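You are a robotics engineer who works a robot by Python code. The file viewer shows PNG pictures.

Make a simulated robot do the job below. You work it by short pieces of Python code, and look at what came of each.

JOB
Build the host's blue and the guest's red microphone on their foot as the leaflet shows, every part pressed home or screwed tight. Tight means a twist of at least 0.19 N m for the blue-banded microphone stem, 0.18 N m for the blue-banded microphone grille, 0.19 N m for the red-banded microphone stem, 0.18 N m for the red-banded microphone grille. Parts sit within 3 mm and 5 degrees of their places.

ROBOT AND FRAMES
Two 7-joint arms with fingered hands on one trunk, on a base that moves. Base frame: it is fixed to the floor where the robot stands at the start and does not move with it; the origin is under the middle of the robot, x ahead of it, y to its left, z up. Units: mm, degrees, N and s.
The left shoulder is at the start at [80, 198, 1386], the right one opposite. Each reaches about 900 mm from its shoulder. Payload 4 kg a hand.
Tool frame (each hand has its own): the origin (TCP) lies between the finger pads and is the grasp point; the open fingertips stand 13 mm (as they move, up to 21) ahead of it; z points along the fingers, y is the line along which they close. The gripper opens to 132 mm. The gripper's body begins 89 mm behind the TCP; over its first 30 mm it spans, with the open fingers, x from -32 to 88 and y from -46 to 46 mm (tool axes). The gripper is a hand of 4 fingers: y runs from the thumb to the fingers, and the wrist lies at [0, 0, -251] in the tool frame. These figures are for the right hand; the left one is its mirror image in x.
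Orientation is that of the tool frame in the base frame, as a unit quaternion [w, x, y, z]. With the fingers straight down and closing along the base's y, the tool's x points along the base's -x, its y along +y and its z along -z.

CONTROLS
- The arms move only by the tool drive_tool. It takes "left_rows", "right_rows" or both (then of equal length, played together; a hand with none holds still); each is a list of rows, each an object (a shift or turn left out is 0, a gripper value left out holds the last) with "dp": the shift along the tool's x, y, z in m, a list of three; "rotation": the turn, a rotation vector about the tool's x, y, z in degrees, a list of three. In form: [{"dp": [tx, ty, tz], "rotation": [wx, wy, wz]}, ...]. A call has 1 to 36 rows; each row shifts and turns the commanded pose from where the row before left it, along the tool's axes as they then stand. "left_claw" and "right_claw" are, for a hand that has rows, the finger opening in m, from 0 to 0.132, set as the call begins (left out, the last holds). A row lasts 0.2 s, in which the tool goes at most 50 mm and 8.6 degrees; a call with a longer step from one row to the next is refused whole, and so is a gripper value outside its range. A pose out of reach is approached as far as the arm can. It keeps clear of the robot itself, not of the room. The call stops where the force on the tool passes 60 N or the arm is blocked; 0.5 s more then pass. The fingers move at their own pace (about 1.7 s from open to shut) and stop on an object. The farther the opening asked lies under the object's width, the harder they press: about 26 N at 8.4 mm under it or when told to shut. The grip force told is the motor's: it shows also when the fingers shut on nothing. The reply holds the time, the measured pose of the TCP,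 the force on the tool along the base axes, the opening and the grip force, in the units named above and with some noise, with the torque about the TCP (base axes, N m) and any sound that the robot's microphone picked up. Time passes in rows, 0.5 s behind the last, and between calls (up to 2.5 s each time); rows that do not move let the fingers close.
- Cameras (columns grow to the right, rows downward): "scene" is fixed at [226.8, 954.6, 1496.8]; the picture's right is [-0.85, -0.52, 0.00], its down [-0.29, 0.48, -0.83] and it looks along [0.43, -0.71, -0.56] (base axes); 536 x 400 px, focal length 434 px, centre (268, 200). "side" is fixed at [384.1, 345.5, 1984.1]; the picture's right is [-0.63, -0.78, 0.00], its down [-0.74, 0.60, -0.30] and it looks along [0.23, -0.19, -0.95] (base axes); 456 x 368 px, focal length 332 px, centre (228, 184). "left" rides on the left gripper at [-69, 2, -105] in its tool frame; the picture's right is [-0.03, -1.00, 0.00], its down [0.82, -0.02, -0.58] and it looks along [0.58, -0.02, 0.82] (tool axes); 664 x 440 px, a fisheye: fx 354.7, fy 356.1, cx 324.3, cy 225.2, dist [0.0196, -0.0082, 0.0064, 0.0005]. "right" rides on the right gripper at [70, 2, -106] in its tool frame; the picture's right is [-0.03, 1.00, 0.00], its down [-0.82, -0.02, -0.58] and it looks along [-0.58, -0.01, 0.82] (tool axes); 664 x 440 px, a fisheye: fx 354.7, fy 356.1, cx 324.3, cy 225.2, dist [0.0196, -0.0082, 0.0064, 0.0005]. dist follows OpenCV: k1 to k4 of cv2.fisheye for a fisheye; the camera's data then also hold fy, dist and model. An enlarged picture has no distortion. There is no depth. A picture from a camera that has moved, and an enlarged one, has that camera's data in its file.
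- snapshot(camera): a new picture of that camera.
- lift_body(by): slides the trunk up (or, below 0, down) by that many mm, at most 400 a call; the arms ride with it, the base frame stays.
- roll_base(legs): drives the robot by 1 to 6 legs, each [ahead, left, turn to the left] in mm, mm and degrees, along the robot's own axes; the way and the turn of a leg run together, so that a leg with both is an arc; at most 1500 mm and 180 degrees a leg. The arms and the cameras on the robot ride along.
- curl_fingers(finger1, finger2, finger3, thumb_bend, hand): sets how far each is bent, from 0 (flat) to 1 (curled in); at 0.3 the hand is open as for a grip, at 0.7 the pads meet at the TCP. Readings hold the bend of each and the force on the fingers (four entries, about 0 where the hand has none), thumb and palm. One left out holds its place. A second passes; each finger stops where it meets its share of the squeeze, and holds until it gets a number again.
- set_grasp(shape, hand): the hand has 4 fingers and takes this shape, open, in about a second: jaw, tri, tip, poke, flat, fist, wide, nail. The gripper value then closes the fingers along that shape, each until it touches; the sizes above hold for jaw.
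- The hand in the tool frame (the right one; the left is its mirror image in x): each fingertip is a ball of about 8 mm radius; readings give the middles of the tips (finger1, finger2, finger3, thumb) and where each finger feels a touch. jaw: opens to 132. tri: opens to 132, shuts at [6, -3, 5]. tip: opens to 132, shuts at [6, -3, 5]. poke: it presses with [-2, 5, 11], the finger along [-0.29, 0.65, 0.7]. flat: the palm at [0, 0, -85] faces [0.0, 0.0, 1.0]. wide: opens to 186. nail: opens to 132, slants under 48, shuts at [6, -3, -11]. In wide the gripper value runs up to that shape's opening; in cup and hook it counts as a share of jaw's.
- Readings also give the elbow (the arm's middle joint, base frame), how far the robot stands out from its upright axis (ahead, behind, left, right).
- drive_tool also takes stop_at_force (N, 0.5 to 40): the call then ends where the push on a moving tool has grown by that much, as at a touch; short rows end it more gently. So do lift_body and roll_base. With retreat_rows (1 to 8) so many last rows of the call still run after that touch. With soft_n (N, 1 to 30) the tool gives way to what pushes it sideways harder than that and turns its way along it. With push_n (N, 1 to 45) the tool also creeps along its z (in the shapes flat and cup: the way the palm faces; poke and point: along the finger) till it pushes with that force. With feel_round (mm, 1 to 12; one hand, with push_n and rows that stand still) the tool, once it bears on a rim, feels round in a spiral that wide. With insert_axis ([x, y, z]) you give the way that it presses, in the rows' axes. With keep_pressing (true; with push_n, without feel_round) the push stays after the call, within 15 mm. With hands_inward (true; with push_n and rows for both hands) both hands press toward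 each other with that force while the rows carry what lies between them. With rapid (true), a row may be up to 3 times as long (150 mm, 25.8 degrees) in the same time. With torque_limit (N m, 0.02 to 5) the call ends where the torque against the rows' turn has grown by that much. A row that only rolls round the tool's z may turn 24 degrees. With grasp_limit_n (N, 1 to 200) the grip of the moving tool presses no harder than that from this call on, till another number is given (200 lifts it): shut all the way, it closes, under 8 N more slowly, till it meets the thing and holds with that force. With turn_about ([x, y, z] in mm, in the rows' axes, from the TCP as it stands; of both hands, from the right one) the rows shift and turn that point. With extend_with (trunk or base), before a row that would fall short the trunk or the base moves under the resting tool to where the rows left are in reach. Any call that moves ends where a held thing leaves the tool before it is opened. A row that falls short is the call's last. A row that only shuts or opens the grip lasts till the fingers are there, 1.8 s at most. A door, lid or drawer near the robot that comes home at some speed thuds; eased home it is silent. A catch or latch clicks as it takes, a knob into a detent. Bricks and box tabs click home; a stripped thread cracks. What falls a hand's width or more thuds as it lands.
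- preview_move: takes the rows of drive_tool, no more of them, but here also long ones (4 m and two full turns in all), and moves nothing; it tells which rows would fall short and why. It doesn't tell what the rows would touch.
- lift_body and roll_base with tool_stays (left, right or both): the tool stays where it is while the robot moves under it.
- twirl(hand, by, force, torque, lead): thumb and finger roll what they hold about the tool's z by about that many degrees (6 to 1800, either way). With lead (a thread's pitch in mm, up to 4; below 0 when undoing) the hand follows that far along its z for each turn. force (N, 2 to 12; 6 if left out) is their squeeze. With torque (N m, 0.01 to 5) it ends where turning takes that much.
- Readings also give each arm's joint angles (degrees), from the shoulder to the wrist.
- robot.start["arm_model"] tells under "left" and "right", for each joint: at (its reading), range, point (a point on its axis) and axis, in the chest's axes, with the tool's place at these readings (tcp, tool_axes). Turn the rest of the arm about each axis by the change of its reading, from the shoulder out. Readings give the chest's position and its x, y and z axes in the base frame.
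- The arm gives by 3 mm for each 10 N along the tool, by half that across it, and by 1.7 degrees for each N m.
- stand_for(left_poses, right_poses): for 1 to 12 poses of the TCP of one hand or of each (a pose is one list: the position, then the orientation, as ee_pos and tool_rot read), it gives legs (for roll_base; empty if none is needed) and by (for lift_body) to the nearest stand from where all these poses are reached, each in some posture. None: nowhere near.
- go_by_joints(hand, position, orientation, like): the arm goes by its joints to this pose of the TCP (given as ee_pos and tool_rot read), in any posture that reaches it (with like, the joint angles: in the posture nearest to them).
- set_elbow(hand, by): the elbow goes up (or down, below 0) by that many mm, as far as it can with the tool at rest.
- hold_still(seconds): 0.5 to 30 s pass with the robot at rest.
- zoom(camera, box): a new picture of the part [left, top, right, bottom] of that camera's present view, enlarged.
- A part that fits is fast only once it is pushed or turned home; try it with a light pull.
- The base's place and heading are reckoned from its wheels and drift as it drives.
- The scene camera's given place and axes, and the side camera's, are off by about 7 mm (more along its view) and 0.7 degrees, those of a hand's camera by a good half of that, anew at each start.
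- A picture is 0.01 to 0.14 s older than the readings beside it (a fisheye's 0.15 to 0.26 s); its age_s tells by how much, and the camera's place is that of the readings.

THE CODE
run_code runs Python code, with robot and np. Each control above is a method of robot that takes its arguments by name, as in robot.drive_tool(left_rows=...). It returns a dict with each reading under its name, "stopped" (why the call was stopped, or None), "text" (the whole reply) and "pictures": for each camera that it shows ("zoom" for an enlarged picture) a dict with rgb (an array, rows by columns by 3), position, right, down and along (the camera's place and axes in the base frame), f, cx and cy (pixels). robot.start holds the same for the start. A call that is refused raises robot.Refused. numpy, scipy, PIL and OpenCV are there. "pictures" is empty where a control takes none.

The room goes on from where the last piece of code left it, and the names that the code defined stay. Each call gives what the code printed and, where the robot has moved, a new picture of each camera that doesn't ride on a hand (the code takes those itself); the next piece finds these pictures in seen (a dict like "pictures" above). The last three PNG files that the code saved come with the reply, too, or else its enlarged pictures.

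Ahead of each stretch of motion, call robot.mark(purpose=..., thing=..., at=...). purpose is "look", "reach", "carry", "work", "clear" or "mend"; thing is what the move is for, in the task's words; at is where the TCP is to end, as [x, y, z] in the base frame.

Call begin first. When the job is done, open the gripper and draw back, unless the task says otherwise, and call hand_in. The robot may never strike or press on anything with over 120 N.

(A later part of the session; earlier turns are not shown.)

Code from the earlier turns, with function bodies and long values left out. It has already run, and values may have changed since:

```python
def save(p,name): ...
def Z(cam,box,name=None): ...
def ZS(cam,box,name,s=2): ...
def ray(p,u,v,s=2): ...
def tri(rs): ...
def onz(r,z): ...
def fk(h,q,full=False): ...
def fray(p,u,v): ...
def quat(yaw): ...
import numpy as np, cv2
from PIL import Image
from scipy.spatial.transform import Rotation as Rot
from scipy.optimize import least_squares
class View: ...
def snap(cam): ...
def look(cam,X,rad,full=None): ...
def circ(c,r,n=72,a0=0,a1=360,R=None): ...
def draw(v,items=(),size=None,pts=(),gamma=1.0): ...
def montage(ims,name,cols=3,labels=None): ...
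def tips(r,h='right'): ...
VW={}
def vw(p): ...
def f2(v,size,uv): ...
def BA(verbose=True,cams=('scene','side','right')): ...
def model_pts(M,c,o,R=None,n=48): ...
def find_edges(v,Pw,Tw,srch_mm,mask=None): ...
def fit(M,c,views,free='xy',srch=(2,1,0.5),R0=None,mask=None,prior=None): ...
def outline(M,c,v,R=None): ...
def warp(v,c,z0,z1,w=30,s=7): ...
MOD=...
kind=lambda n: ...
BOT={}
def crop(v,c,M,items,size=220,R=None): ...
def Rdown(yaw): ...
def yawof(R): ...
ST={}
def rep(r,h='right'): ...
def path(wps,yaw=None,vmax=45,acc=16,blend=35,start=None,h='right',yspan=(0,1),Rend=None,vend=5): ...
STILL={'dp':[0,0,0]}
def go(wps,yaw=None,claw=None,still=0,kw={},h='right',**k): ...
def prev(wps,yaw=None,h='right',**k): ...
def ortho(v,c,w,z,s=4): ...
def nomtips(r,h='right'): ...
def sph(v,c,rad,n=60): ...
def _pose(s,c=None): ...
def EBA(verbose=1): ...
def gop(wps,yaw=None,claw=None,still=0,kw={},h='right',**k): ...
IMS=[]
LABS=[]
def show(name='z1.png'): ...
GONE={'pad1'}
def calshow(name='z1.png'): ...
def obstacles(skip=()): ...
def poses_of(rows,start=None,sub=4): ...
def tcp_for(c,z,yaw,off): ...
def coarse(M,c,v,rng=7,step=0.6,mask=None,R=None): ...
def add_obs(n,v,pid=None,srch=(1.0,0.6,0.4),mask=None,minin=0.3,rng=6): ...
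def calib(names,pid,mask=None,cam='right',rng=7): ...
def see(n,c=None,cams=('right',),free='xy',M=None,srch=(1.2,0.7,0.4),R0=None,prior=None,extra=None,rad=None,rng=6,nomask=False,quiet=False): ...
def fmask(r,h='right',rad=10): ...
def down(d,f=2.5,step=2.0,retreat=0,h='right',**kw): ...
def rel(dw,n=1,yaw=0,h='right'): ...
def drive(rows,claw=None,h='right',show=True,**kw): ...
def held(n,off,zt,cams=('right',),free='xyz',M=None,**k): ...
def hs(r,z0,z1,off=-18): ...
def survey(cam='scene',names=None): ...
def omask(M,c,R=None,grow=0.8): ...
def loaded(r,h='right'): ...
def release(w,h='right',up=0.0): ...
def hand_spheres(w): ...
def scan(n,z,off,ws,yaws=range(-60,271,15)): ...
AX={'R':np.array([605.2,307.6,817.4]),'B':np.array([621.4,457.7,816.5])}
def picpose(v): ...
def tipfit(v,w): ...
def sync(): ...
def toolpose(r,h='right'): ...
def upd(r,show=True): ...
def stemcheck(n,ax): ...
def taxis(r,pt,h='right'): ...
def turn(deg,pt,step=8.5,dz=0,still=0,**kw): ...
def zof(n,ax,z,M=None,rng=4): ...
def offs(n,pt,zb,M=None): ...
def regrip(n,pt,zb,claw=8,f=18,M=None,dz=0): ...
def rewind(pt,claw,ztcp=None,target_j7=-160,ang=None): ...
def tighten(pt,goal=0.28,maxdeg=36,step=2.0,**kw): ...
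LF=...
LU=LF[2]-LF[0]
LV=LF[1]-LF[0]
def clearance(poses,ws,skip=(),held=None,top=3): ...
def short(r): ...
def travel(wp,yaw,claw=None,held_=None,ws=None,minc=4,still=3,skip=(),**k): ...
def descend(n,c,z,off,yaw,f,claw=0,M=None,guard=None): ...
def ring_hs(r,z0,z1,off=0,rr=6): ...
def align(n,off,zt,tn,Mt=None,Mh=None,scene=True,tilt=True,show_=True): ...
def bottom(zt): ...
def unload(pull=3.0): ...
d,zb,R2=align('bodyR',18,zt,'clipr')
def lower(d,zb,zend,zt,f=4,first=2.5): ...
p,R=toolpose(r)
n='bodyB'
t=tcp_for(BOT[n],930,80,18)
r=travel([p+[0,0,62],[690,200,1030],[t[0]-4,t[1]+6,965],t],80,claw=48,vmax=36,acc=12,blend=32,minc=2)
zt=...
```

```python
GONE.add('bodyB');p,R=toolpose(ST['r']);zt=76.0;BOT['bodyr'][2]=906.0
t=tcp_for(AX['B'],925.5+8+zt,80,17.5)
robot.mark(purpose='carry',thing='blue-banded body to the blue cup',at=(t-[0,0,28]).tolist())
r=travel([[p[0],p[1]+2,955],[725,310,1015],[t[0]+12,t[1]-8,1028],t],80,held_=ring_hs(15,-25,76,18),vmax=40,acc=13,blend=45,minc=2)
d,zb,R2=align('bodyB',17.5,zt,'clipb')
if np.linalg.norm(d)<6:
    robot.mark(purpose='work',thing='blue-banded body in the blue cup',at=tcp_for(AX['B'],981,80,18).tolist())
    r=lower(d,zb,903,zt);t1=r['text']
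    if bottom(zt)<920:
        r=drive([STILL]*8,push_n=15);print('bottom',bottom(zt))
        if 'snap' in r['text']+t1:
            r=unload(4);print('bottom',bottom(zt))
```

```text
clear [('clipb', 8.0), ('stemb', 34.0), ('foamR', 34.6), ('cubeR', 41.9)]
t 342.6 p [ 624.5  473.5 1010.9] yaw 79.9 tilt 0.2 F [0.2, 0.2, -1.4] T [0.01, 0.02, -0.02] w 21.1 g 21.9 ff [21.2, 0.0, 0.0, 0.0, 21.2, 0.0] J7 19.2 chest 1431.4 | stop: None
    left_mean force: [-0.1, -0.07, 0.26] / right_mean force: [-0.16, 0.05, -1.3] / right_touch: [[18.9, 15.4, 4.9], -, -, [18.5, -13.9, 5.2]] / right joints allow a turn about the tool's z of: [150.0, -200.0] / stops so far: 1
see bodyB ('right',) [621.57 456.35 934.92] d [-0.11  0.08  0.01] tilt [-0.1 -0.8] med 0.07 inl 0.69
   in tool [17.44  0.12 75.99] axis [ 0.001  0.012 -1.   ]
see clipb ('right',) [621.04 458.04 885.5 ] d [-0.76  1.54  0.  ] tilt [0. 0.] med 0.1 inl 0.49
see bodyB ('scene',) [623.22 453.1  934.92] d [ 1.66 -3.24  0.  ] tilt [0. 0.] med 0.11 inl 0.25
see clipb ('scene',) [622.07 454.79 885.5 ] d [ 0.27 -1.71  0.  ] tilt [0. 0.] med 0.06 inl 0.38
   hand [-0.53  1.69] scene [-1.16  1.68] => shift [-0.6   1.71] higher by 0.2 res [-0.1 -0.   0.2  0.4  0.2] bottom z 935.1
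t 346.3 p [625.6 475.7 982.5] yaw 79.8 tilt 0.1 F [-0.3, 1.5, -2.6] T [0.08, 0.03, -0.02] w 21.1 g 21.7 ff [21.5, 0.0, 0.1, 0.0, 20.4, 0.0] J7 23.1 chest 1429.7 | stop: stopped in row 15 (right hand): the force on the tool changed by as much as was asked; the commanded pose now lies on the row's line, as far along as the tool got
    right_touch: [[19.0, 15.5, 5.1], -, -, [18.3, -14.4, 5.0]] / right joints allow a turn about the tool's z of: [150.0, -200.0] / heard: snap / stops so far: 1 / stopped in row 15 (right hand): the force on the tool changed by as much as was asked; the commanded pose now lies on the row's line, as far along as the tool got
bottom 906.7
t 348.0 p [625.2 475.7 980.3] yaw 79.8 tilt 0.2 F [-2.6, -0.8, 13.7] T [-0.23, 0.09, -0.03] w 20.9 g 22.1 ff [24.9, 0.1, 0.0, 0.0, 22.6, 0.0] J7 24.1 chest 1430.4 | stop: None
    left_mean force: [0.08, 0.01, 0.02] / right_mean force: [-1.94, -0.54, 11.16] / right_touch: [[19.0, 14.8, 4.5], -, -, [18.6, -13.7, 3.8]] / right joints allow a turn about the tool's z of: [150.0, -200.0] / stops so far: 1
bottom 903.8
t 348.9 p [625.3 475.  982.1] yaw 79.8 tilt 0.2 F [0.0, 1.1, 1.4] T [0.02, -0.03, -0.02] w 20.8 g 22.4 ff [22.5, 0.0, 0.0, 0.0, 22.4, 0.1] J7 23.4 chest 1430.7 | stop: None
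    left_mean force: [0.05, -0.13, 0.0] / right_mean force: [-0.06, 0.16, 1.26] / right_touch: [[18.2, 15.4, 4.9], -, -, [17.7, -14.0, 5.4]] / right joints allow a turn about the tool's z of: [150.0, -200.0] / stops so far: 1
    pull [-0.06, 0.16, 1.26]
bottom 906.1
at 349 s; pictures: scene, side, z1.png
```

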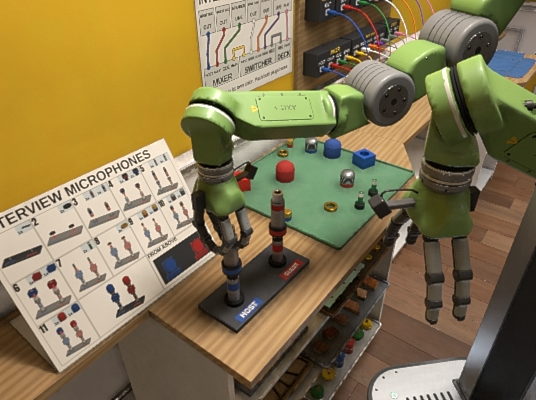

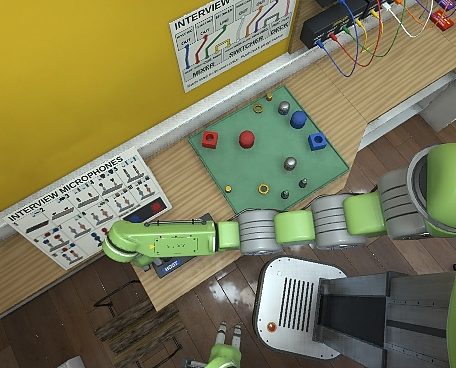

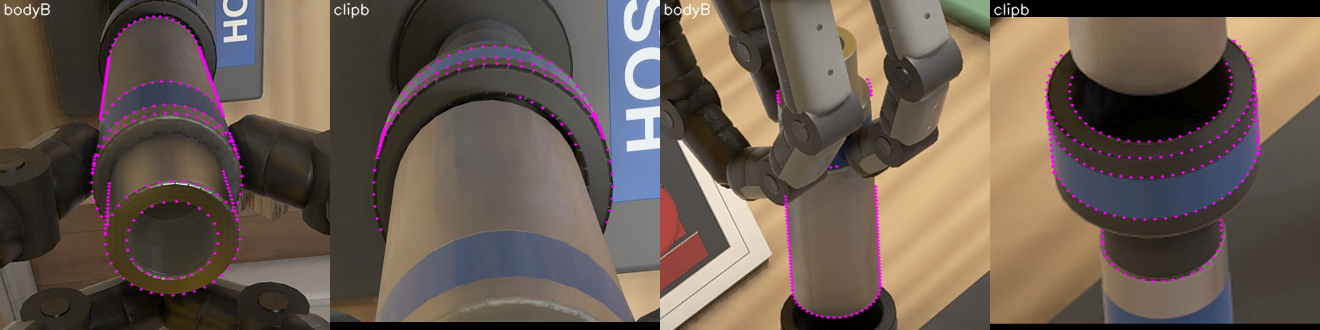

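```python
pz=Z('scene',[145,220,220,295]);im=pz['rgb'];Image.fromarray(cv2.resize(im,None,fx=2,fy=2,interpolation=cv2.INTER_CUBIC)).save('z1.png');vz=View('scene',pz)
# rectify the leaflet through its plane
n_=np.cross(LU,LV);n_/=np.linalg.norm(n_);e1=-LU/np.linalg.norm(LU);e2=np.cross(n_,e1);e2*=np.sign(e2[2])
a=np.arange(-200,0,0.2);b=np.arange(125,0,-0.2);X=LF[0]+a[None,:,None]*e1+b[:,None,None]*e2
uv=vz.proj(X.reshape(-1,3)).reshape(len(b),len(a),2)-0.5
Image.fromarray(cv2.remap(im,uv[...,0].astype(np.float32),uv[...,1].astype(np.float32),cv2.INTER_CUBIC)).save('z1.png')
def cube_edges(c,ang,s,h=40):
    a=np.radians(ang);ex=np.array([np.cos(a),np.sin(a),0]);ey=np.array([-np.sin(a),np.cos(a),0]);P=[];Tn=[]
    for u,v in[(ex,ey),(ey,-ex),(-ex,-ey),(-ey,ex)]:
        for t in np.linspace(-s/2+2,s/2-2,16): P.append(c+u*s/2+v*t+[0,0,h]);Tn.append(v)
    return np.array(P),np.array(Tn)
def cubefit(c,ang,views,s=48.,mask=None,free_s=True,srch=(2,1,0.5),h=40):
    x=np.array([0,0,0,0.])
    for sm in srch:
        data=[]
        for v in views:
            P,Tn=cube_edges(c+[x[0],x[1],0],ang+x[2],s+x[3],h);e,nn,ok,w,ppm=find_edges(v,P,Tn,sm,mask);data.append((v,e,nn,ok,w,ppm))
        f=lambda x:np.concatenate([(((v.proj(cube_edges(c+[x[0],x[1],0],ang+x[2],s+x[3],h)[0])-e)*nn).sum(1)/ppm*w)[ok] for v,e,nn,ok,w,ppm in data]+[[x[3]*(0.01 if free_s else 10)]])
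        sol=least_squares(f,x,loss='cauchy',f_scale=0.2);x=sol.x
    return c+[x[0],x[1],0],ang+x[2],s+x[3],float(np.median(abs(sol.fun)))
CA={}
for n,k,pts in[('cubeR','G',[(108,178),(260,200),(234,338),(80,317)]),('cubeB','I',[(456,137),(575,111),(613,222),(493,247)])]:
    Q=VW[k].onz(np.array(pts)/2,847);ang=np.degrees(np.arctan2(*(Q[1]-Q[0]+Q[2]-Q[3])[[1,0]]))%90;s=np.linalg.norm(Q[1]-Q[0])
    vs=[look(cm,BOT[n]+[0,0,30],45) for cm in('side','scene')]
    c,a,s,m=cubefit(BOT[n].copy(),ang,vs,s);CA[n]=a;print(n,c.round(1),round(a,2),round(s,2),m)
Q=VW['F'].onz(np.array([(91,428),(672,71),(815,299),(226,672)])/2,817);print('foot',np.degrees(np.arctan2(*(Q[0]-Q[1]+Q[3]-Q[2])[[1,0]])),np.degrees(np.arctan2(*(AX['B']-AX['R'])[[1,0]])))
BOT['bodyb']=np.r_[AX['B'][:2],905.5]
for n in CA: scan(n,807+25+5,0,[48,64],[round(CA[n]+90*k) for k in(-1,0,1,2)])
```

```text
cubeR [870.2  72.6 806.8] 41.6 51.65 0.038361290219307446
cubeB [ 611.  -238.9  807.2] 64.26 51.39 0.040269751562146704
foot 83.8630606483835 83.52900583276042
cubeR 0 -48:47 42:76 132:47 222:82
cubeB 0 -26:47 64:20 154:47 244:20
at 349 s; pictures: z1.png
```

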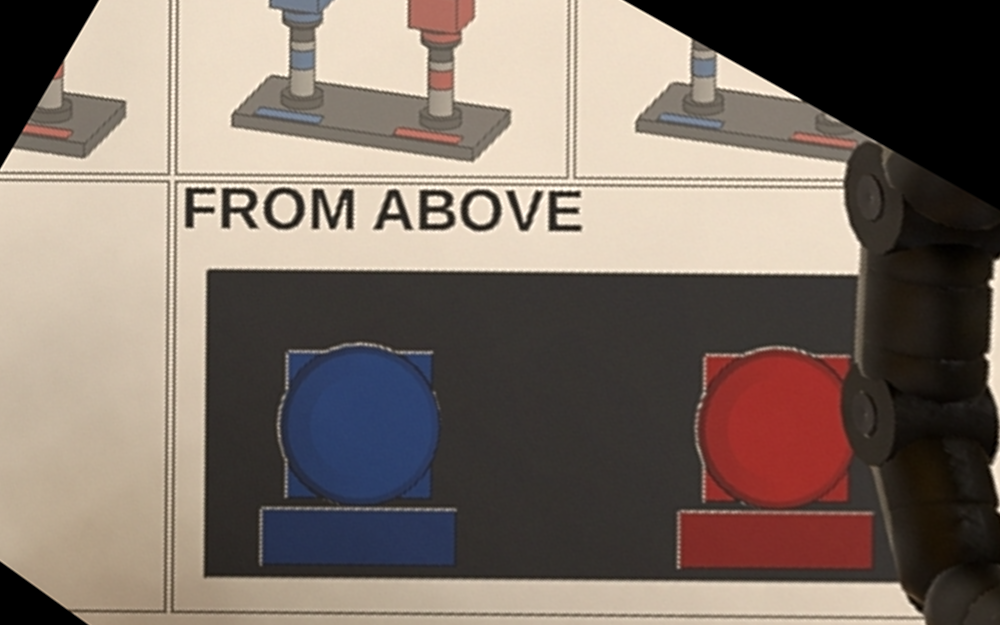

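```python
a=ZS('scene',[190,70,370,205],'z1.png');b=ZS('side',[170,40,320,160],'z2.png');va,vb=View('scene',a),View('side',b)
```

```text
at 349 s; pictures: z1.png, z2.png
```

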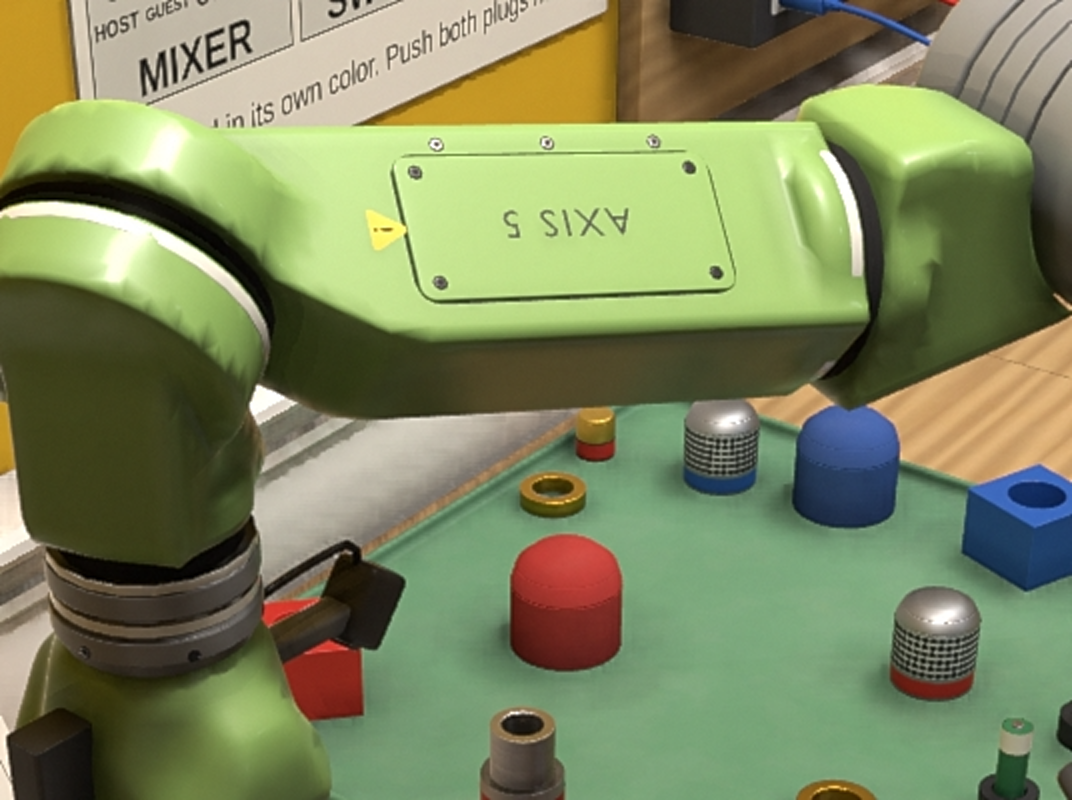

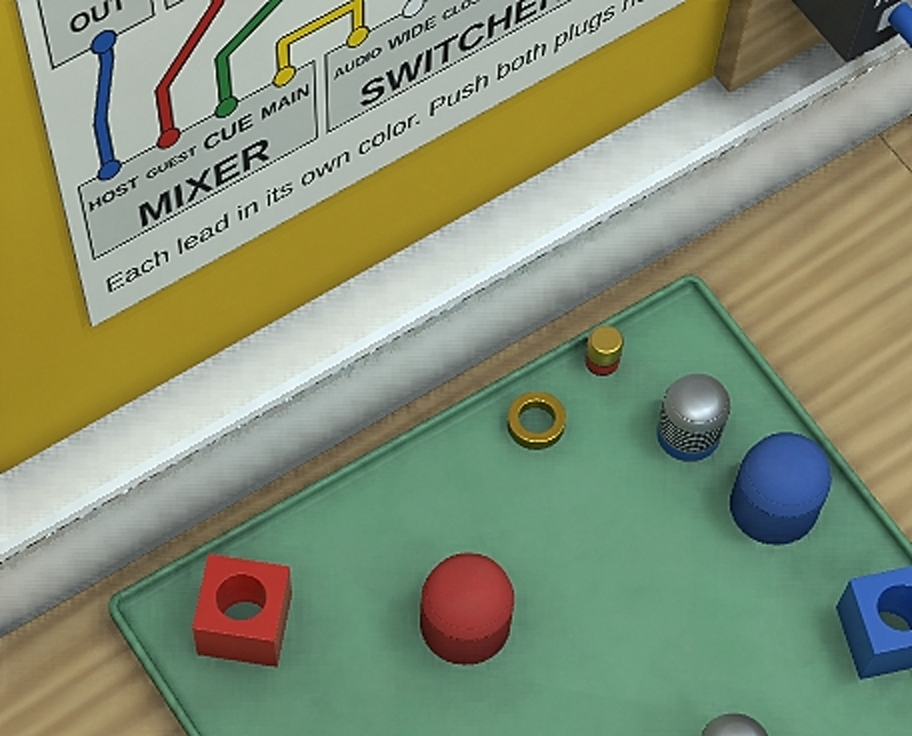

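```python
NV=np.array([0.9938,-0.1115,0])
def nz(v,u,w):
    o,d=v.ray(u/2,w/2);return np.array([o@NV,o[2]]),np.array([d@NV,d[2]])
def isect(a,b):
    s=np.linalg.solve(np.c_[a[1],-b[1]],b[0]-a[0]);return (a[0]+s[0]*a[1]).round()
print('table edge',isect(nz(VW['D'],237,150),nz(vb,456,372)))
print('rail low',isect(nz(VW['D'],65,32),nz(vb,456,305)),isect(nz(VW['A'],85,42),nz(vb,456,305)))
print('poster corner',tri([snap('scene').ray(204,113),vb.ray(92/2,326/2)])[0]@NV)
print('wall-rail',isect(nz(va,5,470),nz(vb,100,417)))
for n in('cubeR','ring2','capR','grB'): print(n,BOT[n]@NV)
print('board',tri([va.ray(635/2,122/2),vb.ray(733/2,90/2)]),tri([va.ray(752/2,45/2),vb.ray(848/2,60/2)]))
```

```text
table edge [942. 802.]
rail low [950. 866.] [950. 866.]
poster corner 963.2211394083416
wall-rail [960. 937.]
cubeR 856.8323384493899
ring2 877.8638643539963
capR 894.0597409220983
grB 819.2239117438814
board (array([ 903.62351297, -329.58845937,  968.63485019]), [3.9865109749854084, 3.986510974985667]) (array([ 852.17554246, -365.72854182, 1012.89255527]), [0.8112572516241968, 0.8112572516244322])
at 349 s; pictures: none, as the robot has not moved
```

```python
_clear2=clearance
def clearance(poses,ws,skip=(),held=None,top=3):
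    out=_clear2(poses,ws,skip,held,top=30)
    S=np.vstack([hand_spheres(np.max(ws)),[[0,0,z,r_] for z,r_ in((-150,45),(-190,45),(-230,58),(-260,58))]]);d=1e9;d2=1e9
    for p,R in poses[::2]:
        Cn=p+S[:,:3]@R.T;nn=Cn@NV
        d=min(d,(np.where(Cn[:,2]-S[:,3]<945,937,960)-nn-S[:,3]).min())
        d2=min(d2,(np.linalg.norm(np.maximum(np.c_[840-Cn[:,0],Cn[:,1]+325,950-Cn[:,2]],0),axis=1)-S[:,3]).min())
    return sorted(out+[('wall',round(float(d),1)),('patchbox',round(float(d2),1))],key=lambda x:x[1])[:top]
robot.mark(purpose='clear',thing='blue-banded microphone body',at=(toolpose(ST['r'])[0]+[0,0,55]).tolist())
r=release(54)
c,Rr,_=see('bodyb',rng=3,free='xyzab');IMS.clear();LABS.clear()
p,R=toolpose(r);n='cubeR';Y=41.6;t=tcp_for(BOT[n],990,Y,0)
print(clearance([(tcp_for(BOT[n],z,Y,0),Rdown(Y)) for z in(837,870,900,950)],[68],skip=[n]))
robot.mark(purpose='reach',thing='red microphone cube',at=[t[0],t[1],839])
r=travel([p+[0,0,64],[735,300,1045],t],Y,claw=68,vmax=40,acc=13,blend=36,minc=2,still=0)
if not r['stopped']:
    r=upd(robot.lift_body(by=-110));r=drive([STILL])
    def seecube(n,c,ang,cams=('right',)):
        vs=[look(k,c+[0,0,30],48) for k in cams];mk=fmask(ST['r'])
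        c1=coarse(MOD['cube'],c,vs[0],6,mask=mk);c1,_,inf=fit(MOD['cube'],c1,vs,'xy',(1,0.5),None,mk)
        c2,a,s,m=cubefit(c1,ang,vs,51.5,mk,free_s=False,srch=(2.5,1,0.5));print('cube',n,'hole',c1.round(2),inf['inl'],'edges',c2.round(2),'angle',round(a,2),'med',round(m,2))
        IMS.append(draw(vs[0],[cube_edges(c2,a,51.5)[0],outline(MOD['cube'],c1,vs[0])],400));LABS.append(n);return c1,a
    c,a=seecube(n,BOT[n],CA[n]);show()
```

```text
t 350.6 p [625.5 474.9 980.4] yaw 79.8 tilt 0.1 F [-0.1, 0.1, -0.8] T [-0.02, 0.0, 0.0] w 53.5 g 0.1 ff [0.0, 0.0, 0.0, 0.0, 0.1, 0.0] J7 23.4 chest 1430.8 | stop: None
    left_mean force: [-0.17, 0.1, 0.07] / right_mean force: [-0.21, 0.44, 0.83] / right joints allow a turn about the tool's z of: [150.0, -200.0] / stops so far: 1
see bodyb ('right',) [621.33 457.92 904.98] d [-0.37  1.62 -0.52] tilt [-0.3  0.1] med 0.04 inl 0.8
[('wall', 12.3), ('foamR', 75.7), ('capB', 131.5)]
   clear [('bodyb', 9.4), ('wall', 35.3), ('clipb', 42.7), ('bodyr', 55.0)]
t 355.2 p [871.2  72.  990.7] yaw 41.7 tilt 0.3 F [0.4, 0.3, 0.2] T [0.01, 0.0, -0.06] w 67.5 g 0.0 ff [0.0, 0.0, 0.0, 0.1, 0.0, 0.1] J7 11.4 chest 1424.9 | stop: None
    right joints allow a turn about the tool's z of: [160.0, -190.0] / stops so far: 1
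t 357.4 p [870.3  73.8 881.9] yaw 41.7 tilt 0.3 F [0.3, -1.1, -1.1] T [-0.04, 0.0, -0.03] w 67.5 g 0.2 ff [0.0, 0.0, 0.1, 0.0, 0.1, 0.0] J7 11.6 chest 1316.2 | stop: None
    stops so far: 1
t 357.7 p [870.2  73.8 881.6] yaw 41.7 tilt 0.3 F [-0.2, -0.2, -0.7] T [-0.03, 0.01, 0.0] w 67.5 g 0.0 ff [0.1, 0.0, 0.0, 0.0, 0.0, 0.0] J7 11.6 chest 1316.2 | stop: None
    left_mean force: [0.2, -0.13, -0.32] / right_mean force: [0.17, -0.44, -0.24] / right joints allow a turn about the tool's z of: [160.0, -190.0] / stops so far: 1
cube cubeR hole [872.97  74.37 806.77] 0.52 edges [872.74  74.4  806.77] angle 41.6 med 0.06
at 358 s; pictures: scene, side, z1.png
```

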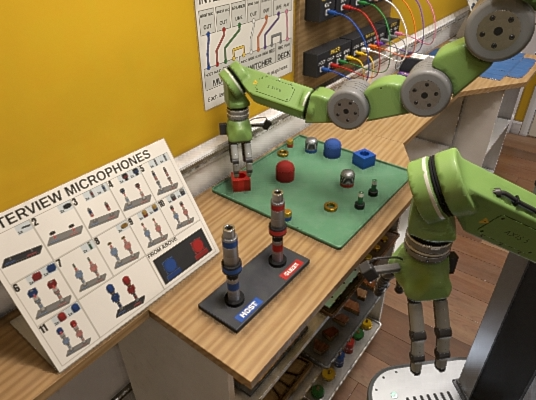

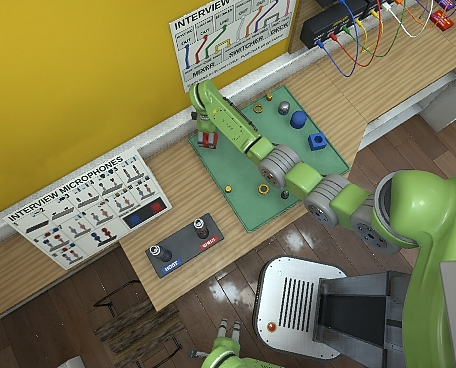

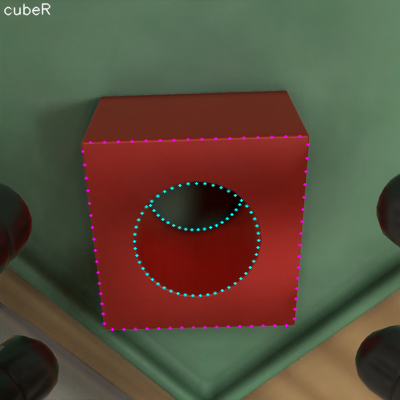

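```python
c[2]=807.0
zt=descend('cubeR',c,838,0,41.6,14)
p,R=toolpose(ST['r']);c,a=seecube('cubeR',p+R@[0,0,zt],41.6);print(R.T@(c-p),a-yawof(R),zt,ST['r']['right_fingertips']);show()
```

```text
t 359.4 p [873.8  72.7 836.5] yaw 41.8 tilt 0.0 F [1.1, 1.2, -0.2] T [-0.01, -0.01, -0.01] w 67.1 g 0.0 ff [0.0, 0.1, 0.1, 0.0, 0.1, 0.1] J7 17.8 chest 1316.2 | stop: None
    left_mean force: [0.06, 0.31, -0.26] / right_mean force: [0.01, 0.02, -0.04] / right joints allow a turn about the tool's z of: [150.0, -190.0] / stops so far: 1
    off [2.   1.08]
t 360.8 p [871.9  71.9 838.5] yaw 41.7 tilt 0.1 F [-1.1, -0.7, -0.1] T [0.01, 0.01, 0.0] w 47.0 g 13.8 ff [12.0, 11.6, 11.2, 0.0, 12.5, 0.1] J7 17.2 chest 1316.2 | stop: None
    left_mean force: [0.46, -0.01, 0.33] / right_mean force: [0.08, -0.18, 0.17] / right_touch: [[18.3, 26.8, 5.4], [-18.3, 25.9, 4.8], [-18.0, -26.7, 4.6], [18.6, -24.4, 4.9]] / right joints allow a turn about the tool's z of: [150.0, -190.0] / stops so far: 1
cube cubeR hole [871.82  72.31 807.  ] 0.45 edges [871.79  72.28 807.  ] angle 41.42 med 0.07
[-0.30637631  0.37780691 31.49289315] -0.2814167516329249 31.493403809205915 [[18.2, 32.3, 5.6], [-17.7, 31.5, 4.5], [-18.2, -30.2, 4.9], [18.0, -30.5, 5.1]]
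at 361 s; pictures: scene, side, z1.png
```

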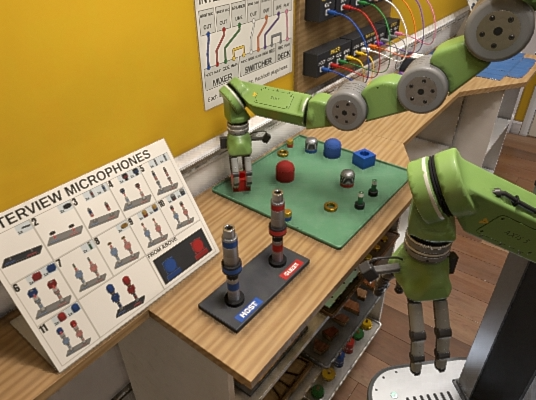

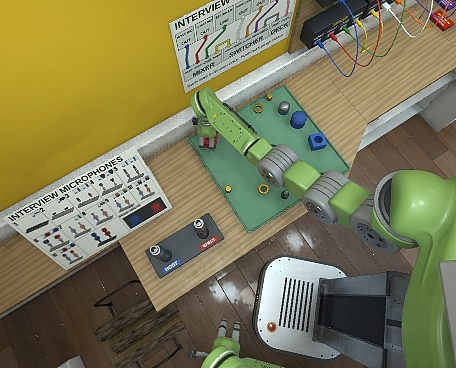

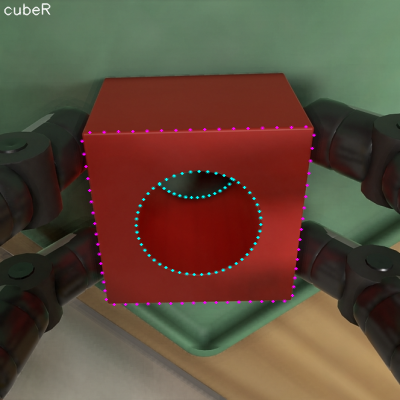

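```python
GONE.add('cubeR');zt=31.5;YF=83.65;Y=YF+0.25
robot.mark(purpose='carry',thing='red cube to the guest microphone',at=np.r_[AX['R'][:2],958].tolist())
r=upd(robot.lift_body(by=108))
p,R=toolpose(r);t=np.r_[AX['R'][:2],1011+8+zt]
r=travel([[780,160,1040],[t[0]+10,t[1]-8,1068],t],Y,held_=ring_hs(35,-8,32),vmax=40,acc=13,blend=40,minc=2)
MOD['cubeo']=dict(seg=[],occ=[(15.5,26,0,40)],circ=[(15.5,40),(15.5,0)],h=40)
def cubemask(c,ang,hole=True):
    def m(v,Pw):
        a=np.radians(ang);Rz=Rot.from_euler('z',a).as_matrix();ol=(v.pose()[0]-c)@Rz;P=(Pw-c)@Rz;D=ol-P;D/=np.linalg.norm(D,axis=1)[:,None]
        Q=P[:,None,:]+D[:,None,:]*np.arange(0.5,220,0.7)[None,:,None]
        ins=(abs(Q[...,0])<26.6)&(abs(Q[...,1])<26.6)&(Q[...,2]>-0.8)&(Q[...,2]<40.8)
        if hole: ins&=np.hypot(Q[...,0],Q[...,1])>14.9
        return ~ins.any(1)
    return m
def cubealign(n,ax,zt,tn):
    p,R=toolpose(ST['r']);c,a=seecube(n,p+R@[0,0,zt],yawof(R))
    mk=cubemask(c,a);out={}
    for k in tn:
        try: cs,_,_=see(k,extra=mk,rng=3);out[k]=(cs-c)[:2].round(2)
        except ValueError: print(k,'hidden')
    c3,a3=seecube(n,c,a,('scene',));c4,_,_=see('body'+ax.lower(),cams=('scene',),extra=cubemask(c3,a3),rng=3)
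    print('hand',out,'scene',(c4-c3)[:2].round(2),'angles',round(a,2),round(a3,2),'bottom',c[2].round(1));show();return c,a
cubealign('cubeR','R',zt,['bodyr','clipr','stemr'])
```

```text
t 362.6 p [872.2  72.5 946.4] yaw 41.8 tilt 0.1 F [-0.4, 0.3, -0.1] T [0.04, 0.01, 0.04] w 46.9 g 13.9 ff [12.4, 12.0, 11.6, 0.0, 12.7, 0.1] J7 17.3 chest 1419.8 | stop: None
    right_touch: [[17.5, 27.3, 5.2], [-17.9, 25.5, 5.0], [-18.5, -26.3, 5.1], [18.3, -25.1, 5.2]] / stops so far: 1
   clear [('bodyr', 16.2), ('wall', 27.1), ('clipr', 92.7), ('foamR', 102.1)]
t 366.7 p [ 605.8  307.3 1050.7] yaw 83.8 tilt 0.1 F [1.1, 0.4, -0.9] T [-0.01, 0.03, 0.01] w 46.9 g 13.9 ff [12.3, 11.9, 11.6, 0.0, 12.6, 0.0] J7 -16.3 chest 1426.1 | stop: None
    left_mean force: [0.06, 0.03, -0.1] / right_mean force: [0.08, -0.09, -0.35] / right_touch: [[17.6, 26.7, 4.9], [-17.7, 26.1, 5.2], [-17.5, -26.1, 4.9], [17.8, -25.4, 5.6]] / right joints allow a turn about the tool's z of: [190.0, -170.0] / stops so far: 1
cube cubeR hole [ 605.38  307.79 1019.23] 0.65 edges [ 605.45  308.41 1019.23] angle 83.55 med 0.03
see bodyr ('right',) [605.37 307.93 906.  ] d [0.57 0.63 0.  ] tilt [0. 0.] med 0.03 inl 0.19
see clipr ('right',) [605.39 307.89 886.2 ] d [0.59 0.59 0.  ] tilt [0. 0.] med 0.07 inl 0.47
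see stemr ('right',) [605.41 307.83 827.6 ] d [0.61 0.53 0.  ] tilt [0. 0.] med 0.06 inl 0.2
cube cubeR hole [ 604.57  308.16 1019.23] 0.8 edges [ 604.5   308.51 1019.23] angle 83.68 med 0.05
see bodyr ('scene',) [605.15 307.14 906.  ] d [ 0.35 -0.16  0.  ] tilt [0. 0.] med 0.08 inl 0.49
hand {'bodyr': array([-0.01,  0.14]), 'clipr': array([0.01, 0.11]), 'stemr': array([0.03, 0.04])} scene [ 0.59 -1.01] angles 83.55 83.68 bottom 1019.2
at 367 s; pictures: scene, side
```

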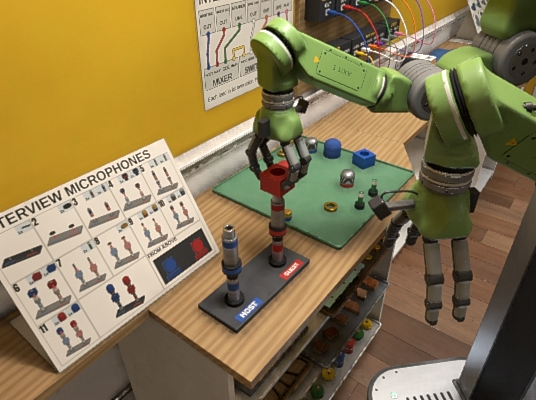

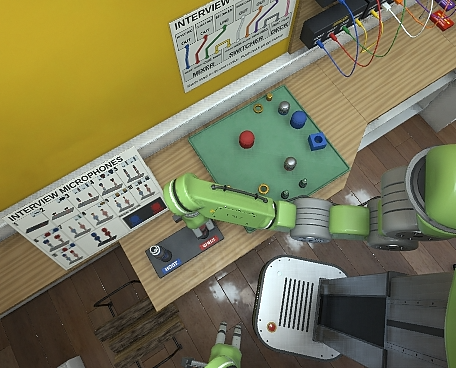

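```python
robot.mark(purpose='work',thing='red cube on the guest microphone',at=np.r_[AX['R'][:2],958].tolist())
r=drive(rel([0.1,-0.1,-24],5)+rel([0,0,-10],4)+rel([0,0,-52],11)+rel([0,0,-9],5),stop_at_force=4);print('bottom',bottom(zt))
Image.fromarray(draw(look('scene',AX['R']+[0,0,140],80),[],500,gamma=0.7)).save('z2.png')
```

```text
t 372.0 p [604.9 308.3 957.5] yaw 83.9 tilt 0.2 F [-0.1, 0.5, 1.8] T [-0.01, 0.04, 0.02] w 46.9 g 14.0 ff [12.6, 12.1, 11.6, 0.1, 12.8, 0.0] J7 0.4 chest 1426.4 | stop: None
    right_touch: [[18.0, 26.5, 4.7], [-18.8, 25.6, 4.9], [-18.3, -26.1, 4.6], [18.0, -25.1, 5.6]] / right joints allow a turn about the tool's z of: [180.0, -180.0] / stops so far: 1
bottom 925.9
at 372 s; pictures: scene, side, z2.png
```

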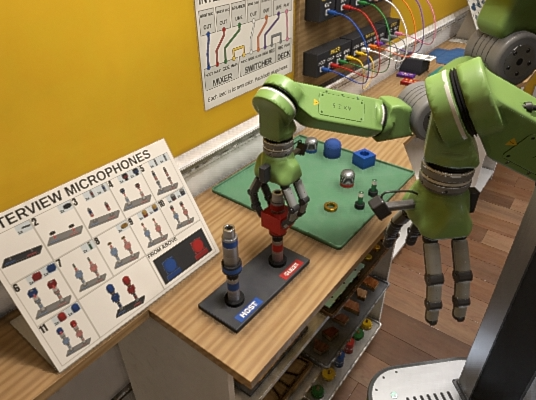

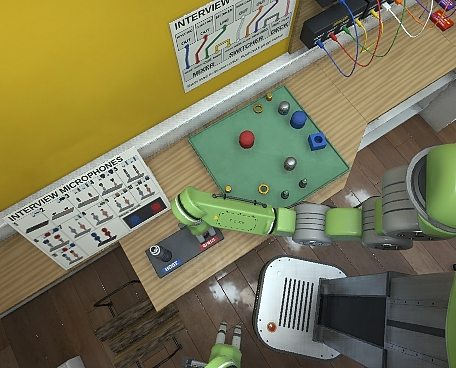

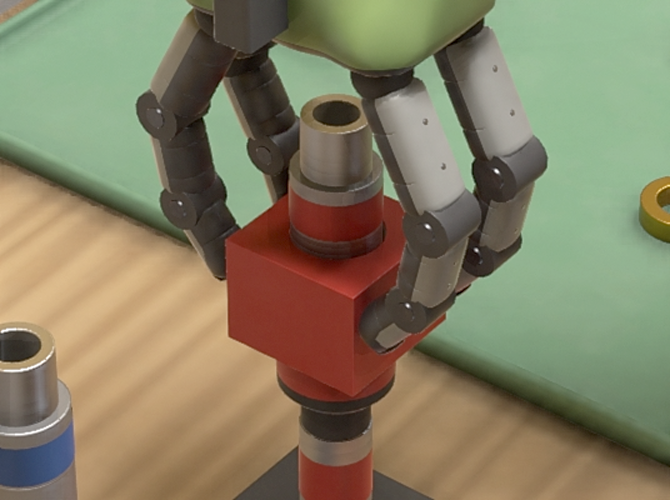

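```python
r=drive([STILL]*7,push_n=12);print('bottom',bottom(zt))
r=unload(0.5)
robot.mark(purpose='clear',thing='red cube',at=(toolpose(ST['r'])[0]+[0,0,80]).tolist())
r=release(68)
BOT['cuber']=np.r_[AX['R'][:2],926.2]
c,a=seecube('cuber',BOT['cuber'],YF)
p,R=toolpose(r);n='cubeB';Y=64.3;t=tcp_for(BOT[n],880,Y,0)
robot.mark(purpose='reach',thing='blue microphone cube',at=[t[0],t[1],839])
r=travel([p+[0,0,85],[700,170,1030],[690,-100,945],[t[0]+6,t[1]+6,915],t],Y,claw=68,vmax=38,acc=12,blend=36,minc=2)
if not r['stopped']:
    c,a=seecube(n,BOT[n],CA[n]);c[2]=807
    if np.linalg.norm(c-BOT[n])<5 and abs(a-Y)<2:
        zt=descend(n,c,838,0,a,14)
        p,R=toolpose(ST['r']);c,a=seecube(n,p+R@[0,0,zt],Y);print(R.T@(c-p),a-yawof(R),zt)
show()
```

```text
t 373.6 p [603.9 307.9 956.4] yaw 83.9 tilt 0.2 F [-1.1, -1.5, 11.4] T [-0.06, 0.04, -0.01] w 47.1 g 13.6 ff [14.0, 13.2, 12.4, 0.0, 13.7, 0.1] J7 0.7 chest 1428.1 | stop: None
    left_mean force: [-0.08, 0.27, -0.36] / right_mean force: [-0.59, -2.06, 9.95] / right_touch: [[18.5, 27.5, 5.1], [-17.7, 26.4, 4.8], [-17.1, -25.8, 5.0], [18.1, -24.8, 5.4]] / right joints allow a turn about the tool's z of: [180.0, -180.0] / stops so far: 1
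bottom 924.9
t 374.5 p [605.8 307.9 957.6] yaw 83.9 tilt 0.2 F [0.1, 0.3, 0.1] T [-0.01, 0.0, -0.02] w 47.1 g 14.5 ff [13.3, 12.7, 12.6, 0.0, 13.6, 0.0] J7 0.3 chest 1427.1 | stop: None
    left_mean force: [0.13, -0.14, -0.41] / right_mean force: [-0.09, 0.15, -0.1] / right_touch: [[18.1, 26.9, 5.1], [-18.1, 26.1, 5.8], [-18.4, -25.7, 4.4], [18.7, -25.3, 5.1]] / right joints allow a turn about the tool's z of: [180.0, -180.0] / stops so far: 1
    pull [-0.09, 0.15, -0.1]
t 376.1 p [605.8 307.7 957.6] yaw 83.9 tilt 0.2 F [-0.8, -0.3, -0.5] T [0.01, 0.0, 0.01] w 67.3 g 0.1 ff [0.0, 0.1, 0.1, 0.0, 0.0, 0.1] J7 0.3 chest 1427.2 | stop: None
    left_mean force: [-0.09, 0.02, 0.09] / right_mean force: [0.04, -0.08, 0.25] / right joints allow a turn about the tool's z of: [180.0, -180.0] / stops so far: 1
cube cuber hole [605.4  308.24 926.2 ] 0.59 edges [605.49 308.89 926.2 ] angle 83.63 med 0.01
   clear [('cuber', 1.4), ('bodyr', 14.1), ('cubeB', 21.1), ('clipr', 26.3)]
Traceback (most recent call last):
  File "code94", line 9, in <module>
    r=travel([p+[0,0,85],[700,170,1030],[690,-100,945],[t[0]+6,t[1]+6,915],t],Y,claw=68,vmax=38,acc=12,blend=36,minc=2)
  File "code72", line 5, in travel
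    if cl[0][1]<minc: raise RuntimeError('too close')
                      ^^^^^^^^^^^^^^^^^^^^^^^^^^^^^^^
RuntimeError: too close
at 376 s; pictures: scene, side, 986_zoom.png
```

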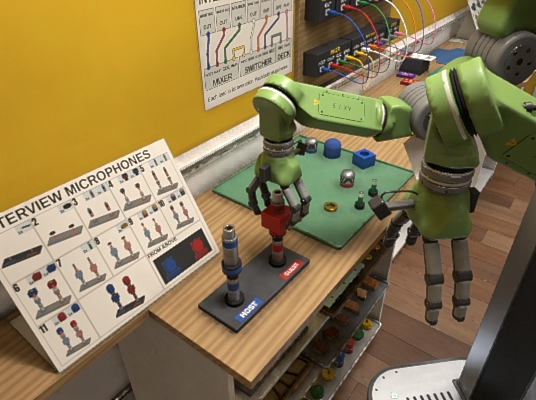

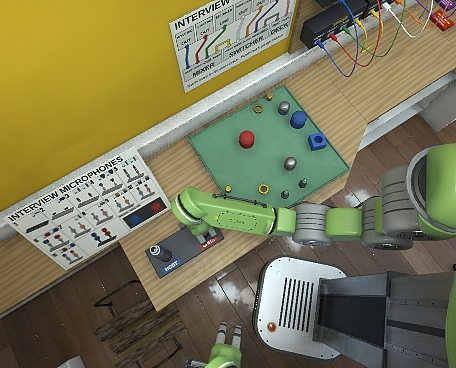

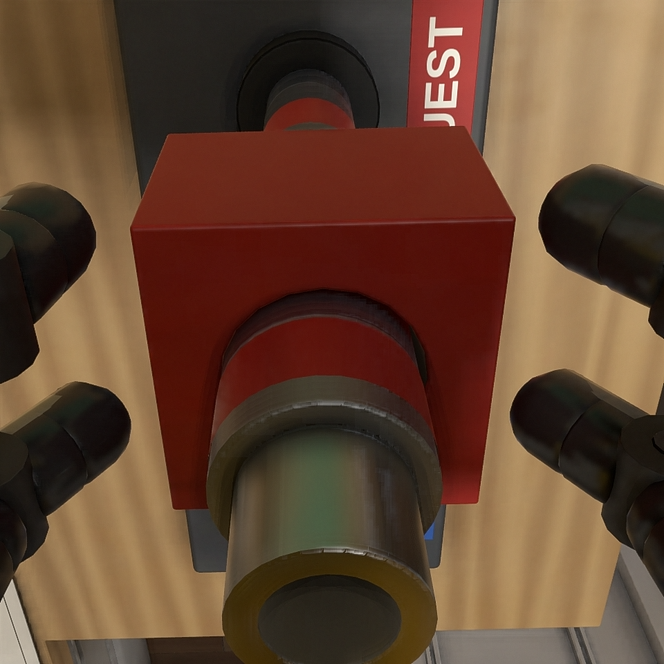

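```python
IMS.clear();LABS.clear()
p,R=toolpose(ST['r']);n='cubeB';Y=64.3;t=tcp_for(BOT[n],880,Y,0)
r=travel([p+[0,0,85],[700,170,1030],[690,-100,945],[t[0]+6,t[1]+6,915],t],Y,claw=68,vmax=38,acc=12,blend=36,minc=1,yspan=(0.2,0.95))
if not r['stopped']:
    c,a=seecube(n,BOT[n],CA[n]);c[2]=807
    if np.linalg.norm(c-BOT[n])<5 and abs(a-Y)<2:
        zt=descend(n,c,838,0,a,14)
        p,R=toolpose(ST['r']);c,a=seecube(n,p+R@[0,0,zt],Y);print(R.T@(c-p),a-yawof(R),zt)
show()
```

```text
clear [('cuber', 1.4), ('bodyr', 14.4), ('cubeB', 21.1), ('clipr', 26.3)]
t 381.8 p [ 608.8 -238.2  877.8] yaw 64.3 tilt 0.2 F [-0.2, 0.5, 0.0] T [0.0, 0.01, 0.0] w 67.4 g 0.0 ff [0.1, 0.0, 0.1, 0.1, 0.0, 0.0] J7 -51.9 chest 1428.1 | stop: None
    left_mean force: [-0.1, 0.01, -0.31] / right_mean force: [-0.23, -0.01, -0.09] / right joints allow a turn about the tool's z of: [230.0, -120.0] / stops so far: 1
cube cubeB hole [ 611.97 -239.31  807.17] 0.57 edges [ 612.01 -239.41  807.17] angle 64.33 med 0.05
t 383.3 p [ 611.8 -238.   838. ] yaw 64.2 tilt 0.3 F [0.1, 0.0, 0.2] T [-0.04, 0.02, -0.02] w 67.4 g 0.1 ff [0.1, 0.1, 0.1, 0.0, 0.0, 0.1] J7 -48.0 chest 1422.4 | stop: None
    left_mean force: [0.11, 0.24, 0.29] / right_mean force: [-0.08, -0.1, 0.16] / right joints allow a turn about the tool's z of: [220.0, -130.0] / stops so far: 1
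    off [ 2.16 -0.37]
t 384.7 p [ 611.5 -240.5  837.7] yaw 64.2 tilt 0.3 F [0.2, 0.4, -1.1] T [-0.01, -0.01, -0.02] w 47.4 g 14.2 ff [11.0, 10.9, 10.7, 0.0, 11.0, 0.0] J7 -48.1 chest 1422.4 | stop: None
    left_mean force: [-0.34, -0.15, 0.0] / right_mean force: [0.06, 0.2, -0.08] / right_touch: [[19.2, 26.3, 5.2], [-17.3, 26.0, 4.6], [-18.3, -25.3, 4.9], [18.2, -25.9, 5.6]] / right joints allow a turn about the tool's z of: [220.0, -130.0] / stops so far: 1
cube cubeB hole [ 611.56 -240.51  807.  ] 0.7 edges [ 611.53 -240.45  807.  ] angle 63.87 med 0.09
[-1.13340458e-03 -1.70961906e-01  3.07490273e+01] -0.34122218881078936 30.74969422549634
at 385 s; pictures: scene, side, z1.png
```

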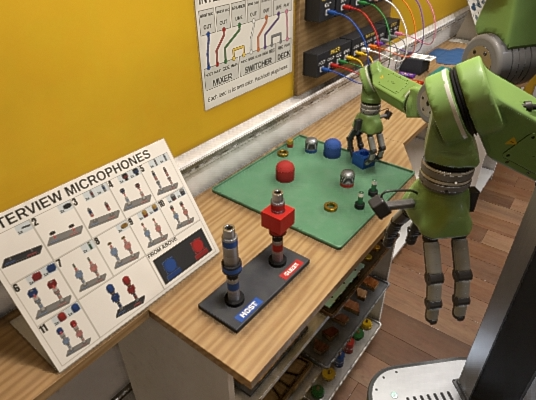

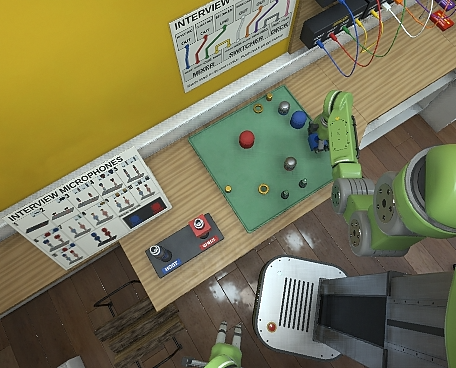

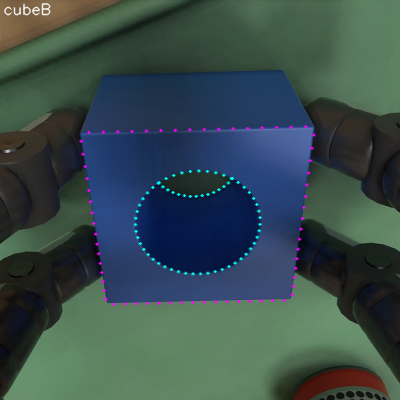

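```python
GONE.add('cubeB');zt=30.8;Y=YF+0.3
robot.mark(purpose='carry',thing='blue cube to the host microphone',at=np.r_[AX['B'][:2],957].tolist())
p,R=toolpose(ST['r']);t=np.r_[AX['B'][:2],1010.5+8+zt]
r=travel([[p[0]+2,p[1]+2,925],[700,-90,965],[715,280,1062],[t[0]+8,t[1]-8,1066],t],Y,held_=ring_hs(35,-8,32),vmax=40,acc=13,blend=42,minc=2)
c,a=cubealign('cubeB','B',zt,['bodyb','clipb','stemb'])
```

```text
clear [('bodyb', 15.8), ('foamB', 24.0), ('bodyr', 47.6), ('grR', 67.5)]
t 391.0 p [ 620.   457.3 1046.6] yaw 84.0 tilt 0.2 F [-0.5, -0.8, -0.3] T [-0.02, 0.0, 0.0] w 47.0 g 13.9 ff [11.7, 11.5, 11.4, 0.0, 12.0, 0.0] J7 4.4 chest 1422.3 | stop: None
    left_mean force: [-0.17, 0.09, -0.12] / right_mean force: [-0.02, 0.1, -0.16] / right_touch: [[18.1, 25.4, 4.5], [-17.8, 26.3, 4.6], [-18.5, -25.7, 5.8], [18.1, -25.9, 4.9]] / right joints allow a turn about the tool's z of: [180.0, -190.0] / stops so far: 1
cube cubeB hole [ 620.11  457.4  1015.76] 0.63 edges [ 620.2   458.04 1015.76] angle 83.71 med 0.03
see bodyb ('right',) [620.71 456.27 905.5 ] d [-0.99 -0.03  0.  ] tilt [0. 0.] med 0.05 inl 0.17
see clipb ('right',) [620.7  456.11 885.5 ] d [-1.1  -0.39  0.  ] tilt [0. 0.] med 0.08 inl 0.49
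see stemb ('right',) [622.04 457.44 826.5 ] d [1.14 0.64 0.  ] tilt [0. 0.] med 0.05 inl 0.27
cube cubeB hole [ 620.52  455.22 1015.76] 0.63 edges [ 620.46  455.21 1015.76] angle 83.83 med 0.06
see bodyb ('scene',) [622.11 454.85 905.5 ] d [ 0.41 -1.45  0.  ] tilt [0. 0.] med 0.08 inl 0.45
hand {'bodyb': array([ 0.59, -1.13]), 'clipb': array([ 0.59, -1.29]), 'stemb': array([1.92, 0.04])} scene [ 1.59 -0.37] angles 83.71 83.83 bottom 1015.8
at 391 s; pictures: scene, side
```

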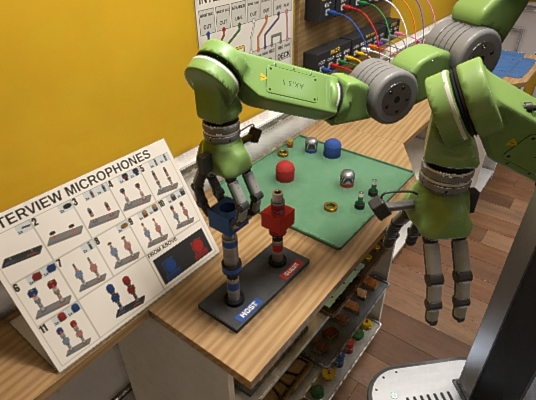

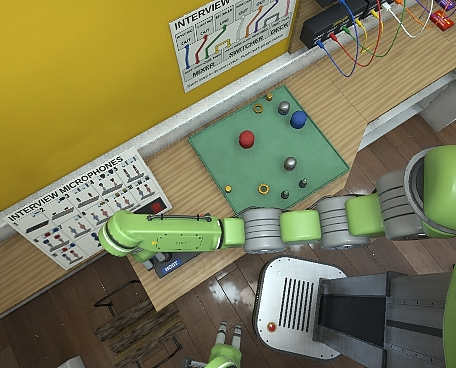

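```python
robot.mark(purpose='work',thing='blue cube on the host microphone',at=np.r_[AX['B'][:2],957].tolist())
r=drive(rel([0.8,-0.6,-21],5)+rel([0,0,-12],5)+rel([0,0,-50],11)+rel([0,0,-11],6),stop_at_force=4);print('bottom',bottom(zt))
if bottom(zt)<929:
    r=drive([STILL]*6,push_n=10);print('bottom',bottom(zt))
    r=unload(0.5)
    robot.mark(purpose='clear',thing='blue cube',at=(toolpose(ST['r'])[0]+[0,0,80]).tolist())
    r=release(68)
    BOT['cubeb']=np.r_[AX['B'][:2],925.5]
    c,a=seecube('cubeb',BOT['cubeb'],YF);show()
for n in('cell1','cell2'):
    scan(n,807+42+5,18,[0,34],range(-30,181,15))
```

```text
t 393.4 p [ 623.2  454.2 1020. ] yaw 84.0 tilt 0.2 F [-0.6, 1.4, 0.3] T [0.01, -0.01, -0.01] w 47.1 g 13.8 ff [12.3, 12.4, 12.3, 0.0, 12.6, 0.1] J7 8.0 chest 1422.3 | stop: stopped in row 9 (right hand): the force on the tool changed by as much as was asked; the commanded pose now lies on the row's line, as far along as the tool got
    right_touch: [[17.5, 26.0, 5.5], [-17.7, 25.8, 4.5], [-17.9, -25.5, 4.4], [18.0, -26.3, 5.1]] / right joints allow a turn about the tool's z of: [170.0, -190.0] / stops so far: 1 / stopped in row 9 (right hand): the force on the tool changed by as much as was asked; the commanded pose now lies on the row's line, as far along as the tool got
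bottom 989.7
cell1 18 -30:18 -15:25 0:24 15:29 30:32 45:32 60:28 75:28 90:32 105:38 120:41 135:38 150:30 165:25 180:24
cell2 18 -30:16 -15:21 0:21 15:15 30:11 45:12 60:18 75:23 90:23 105:21 120:14 135:12 150:18 165:25 180:24
at 393 s; pictures: scene, side
```

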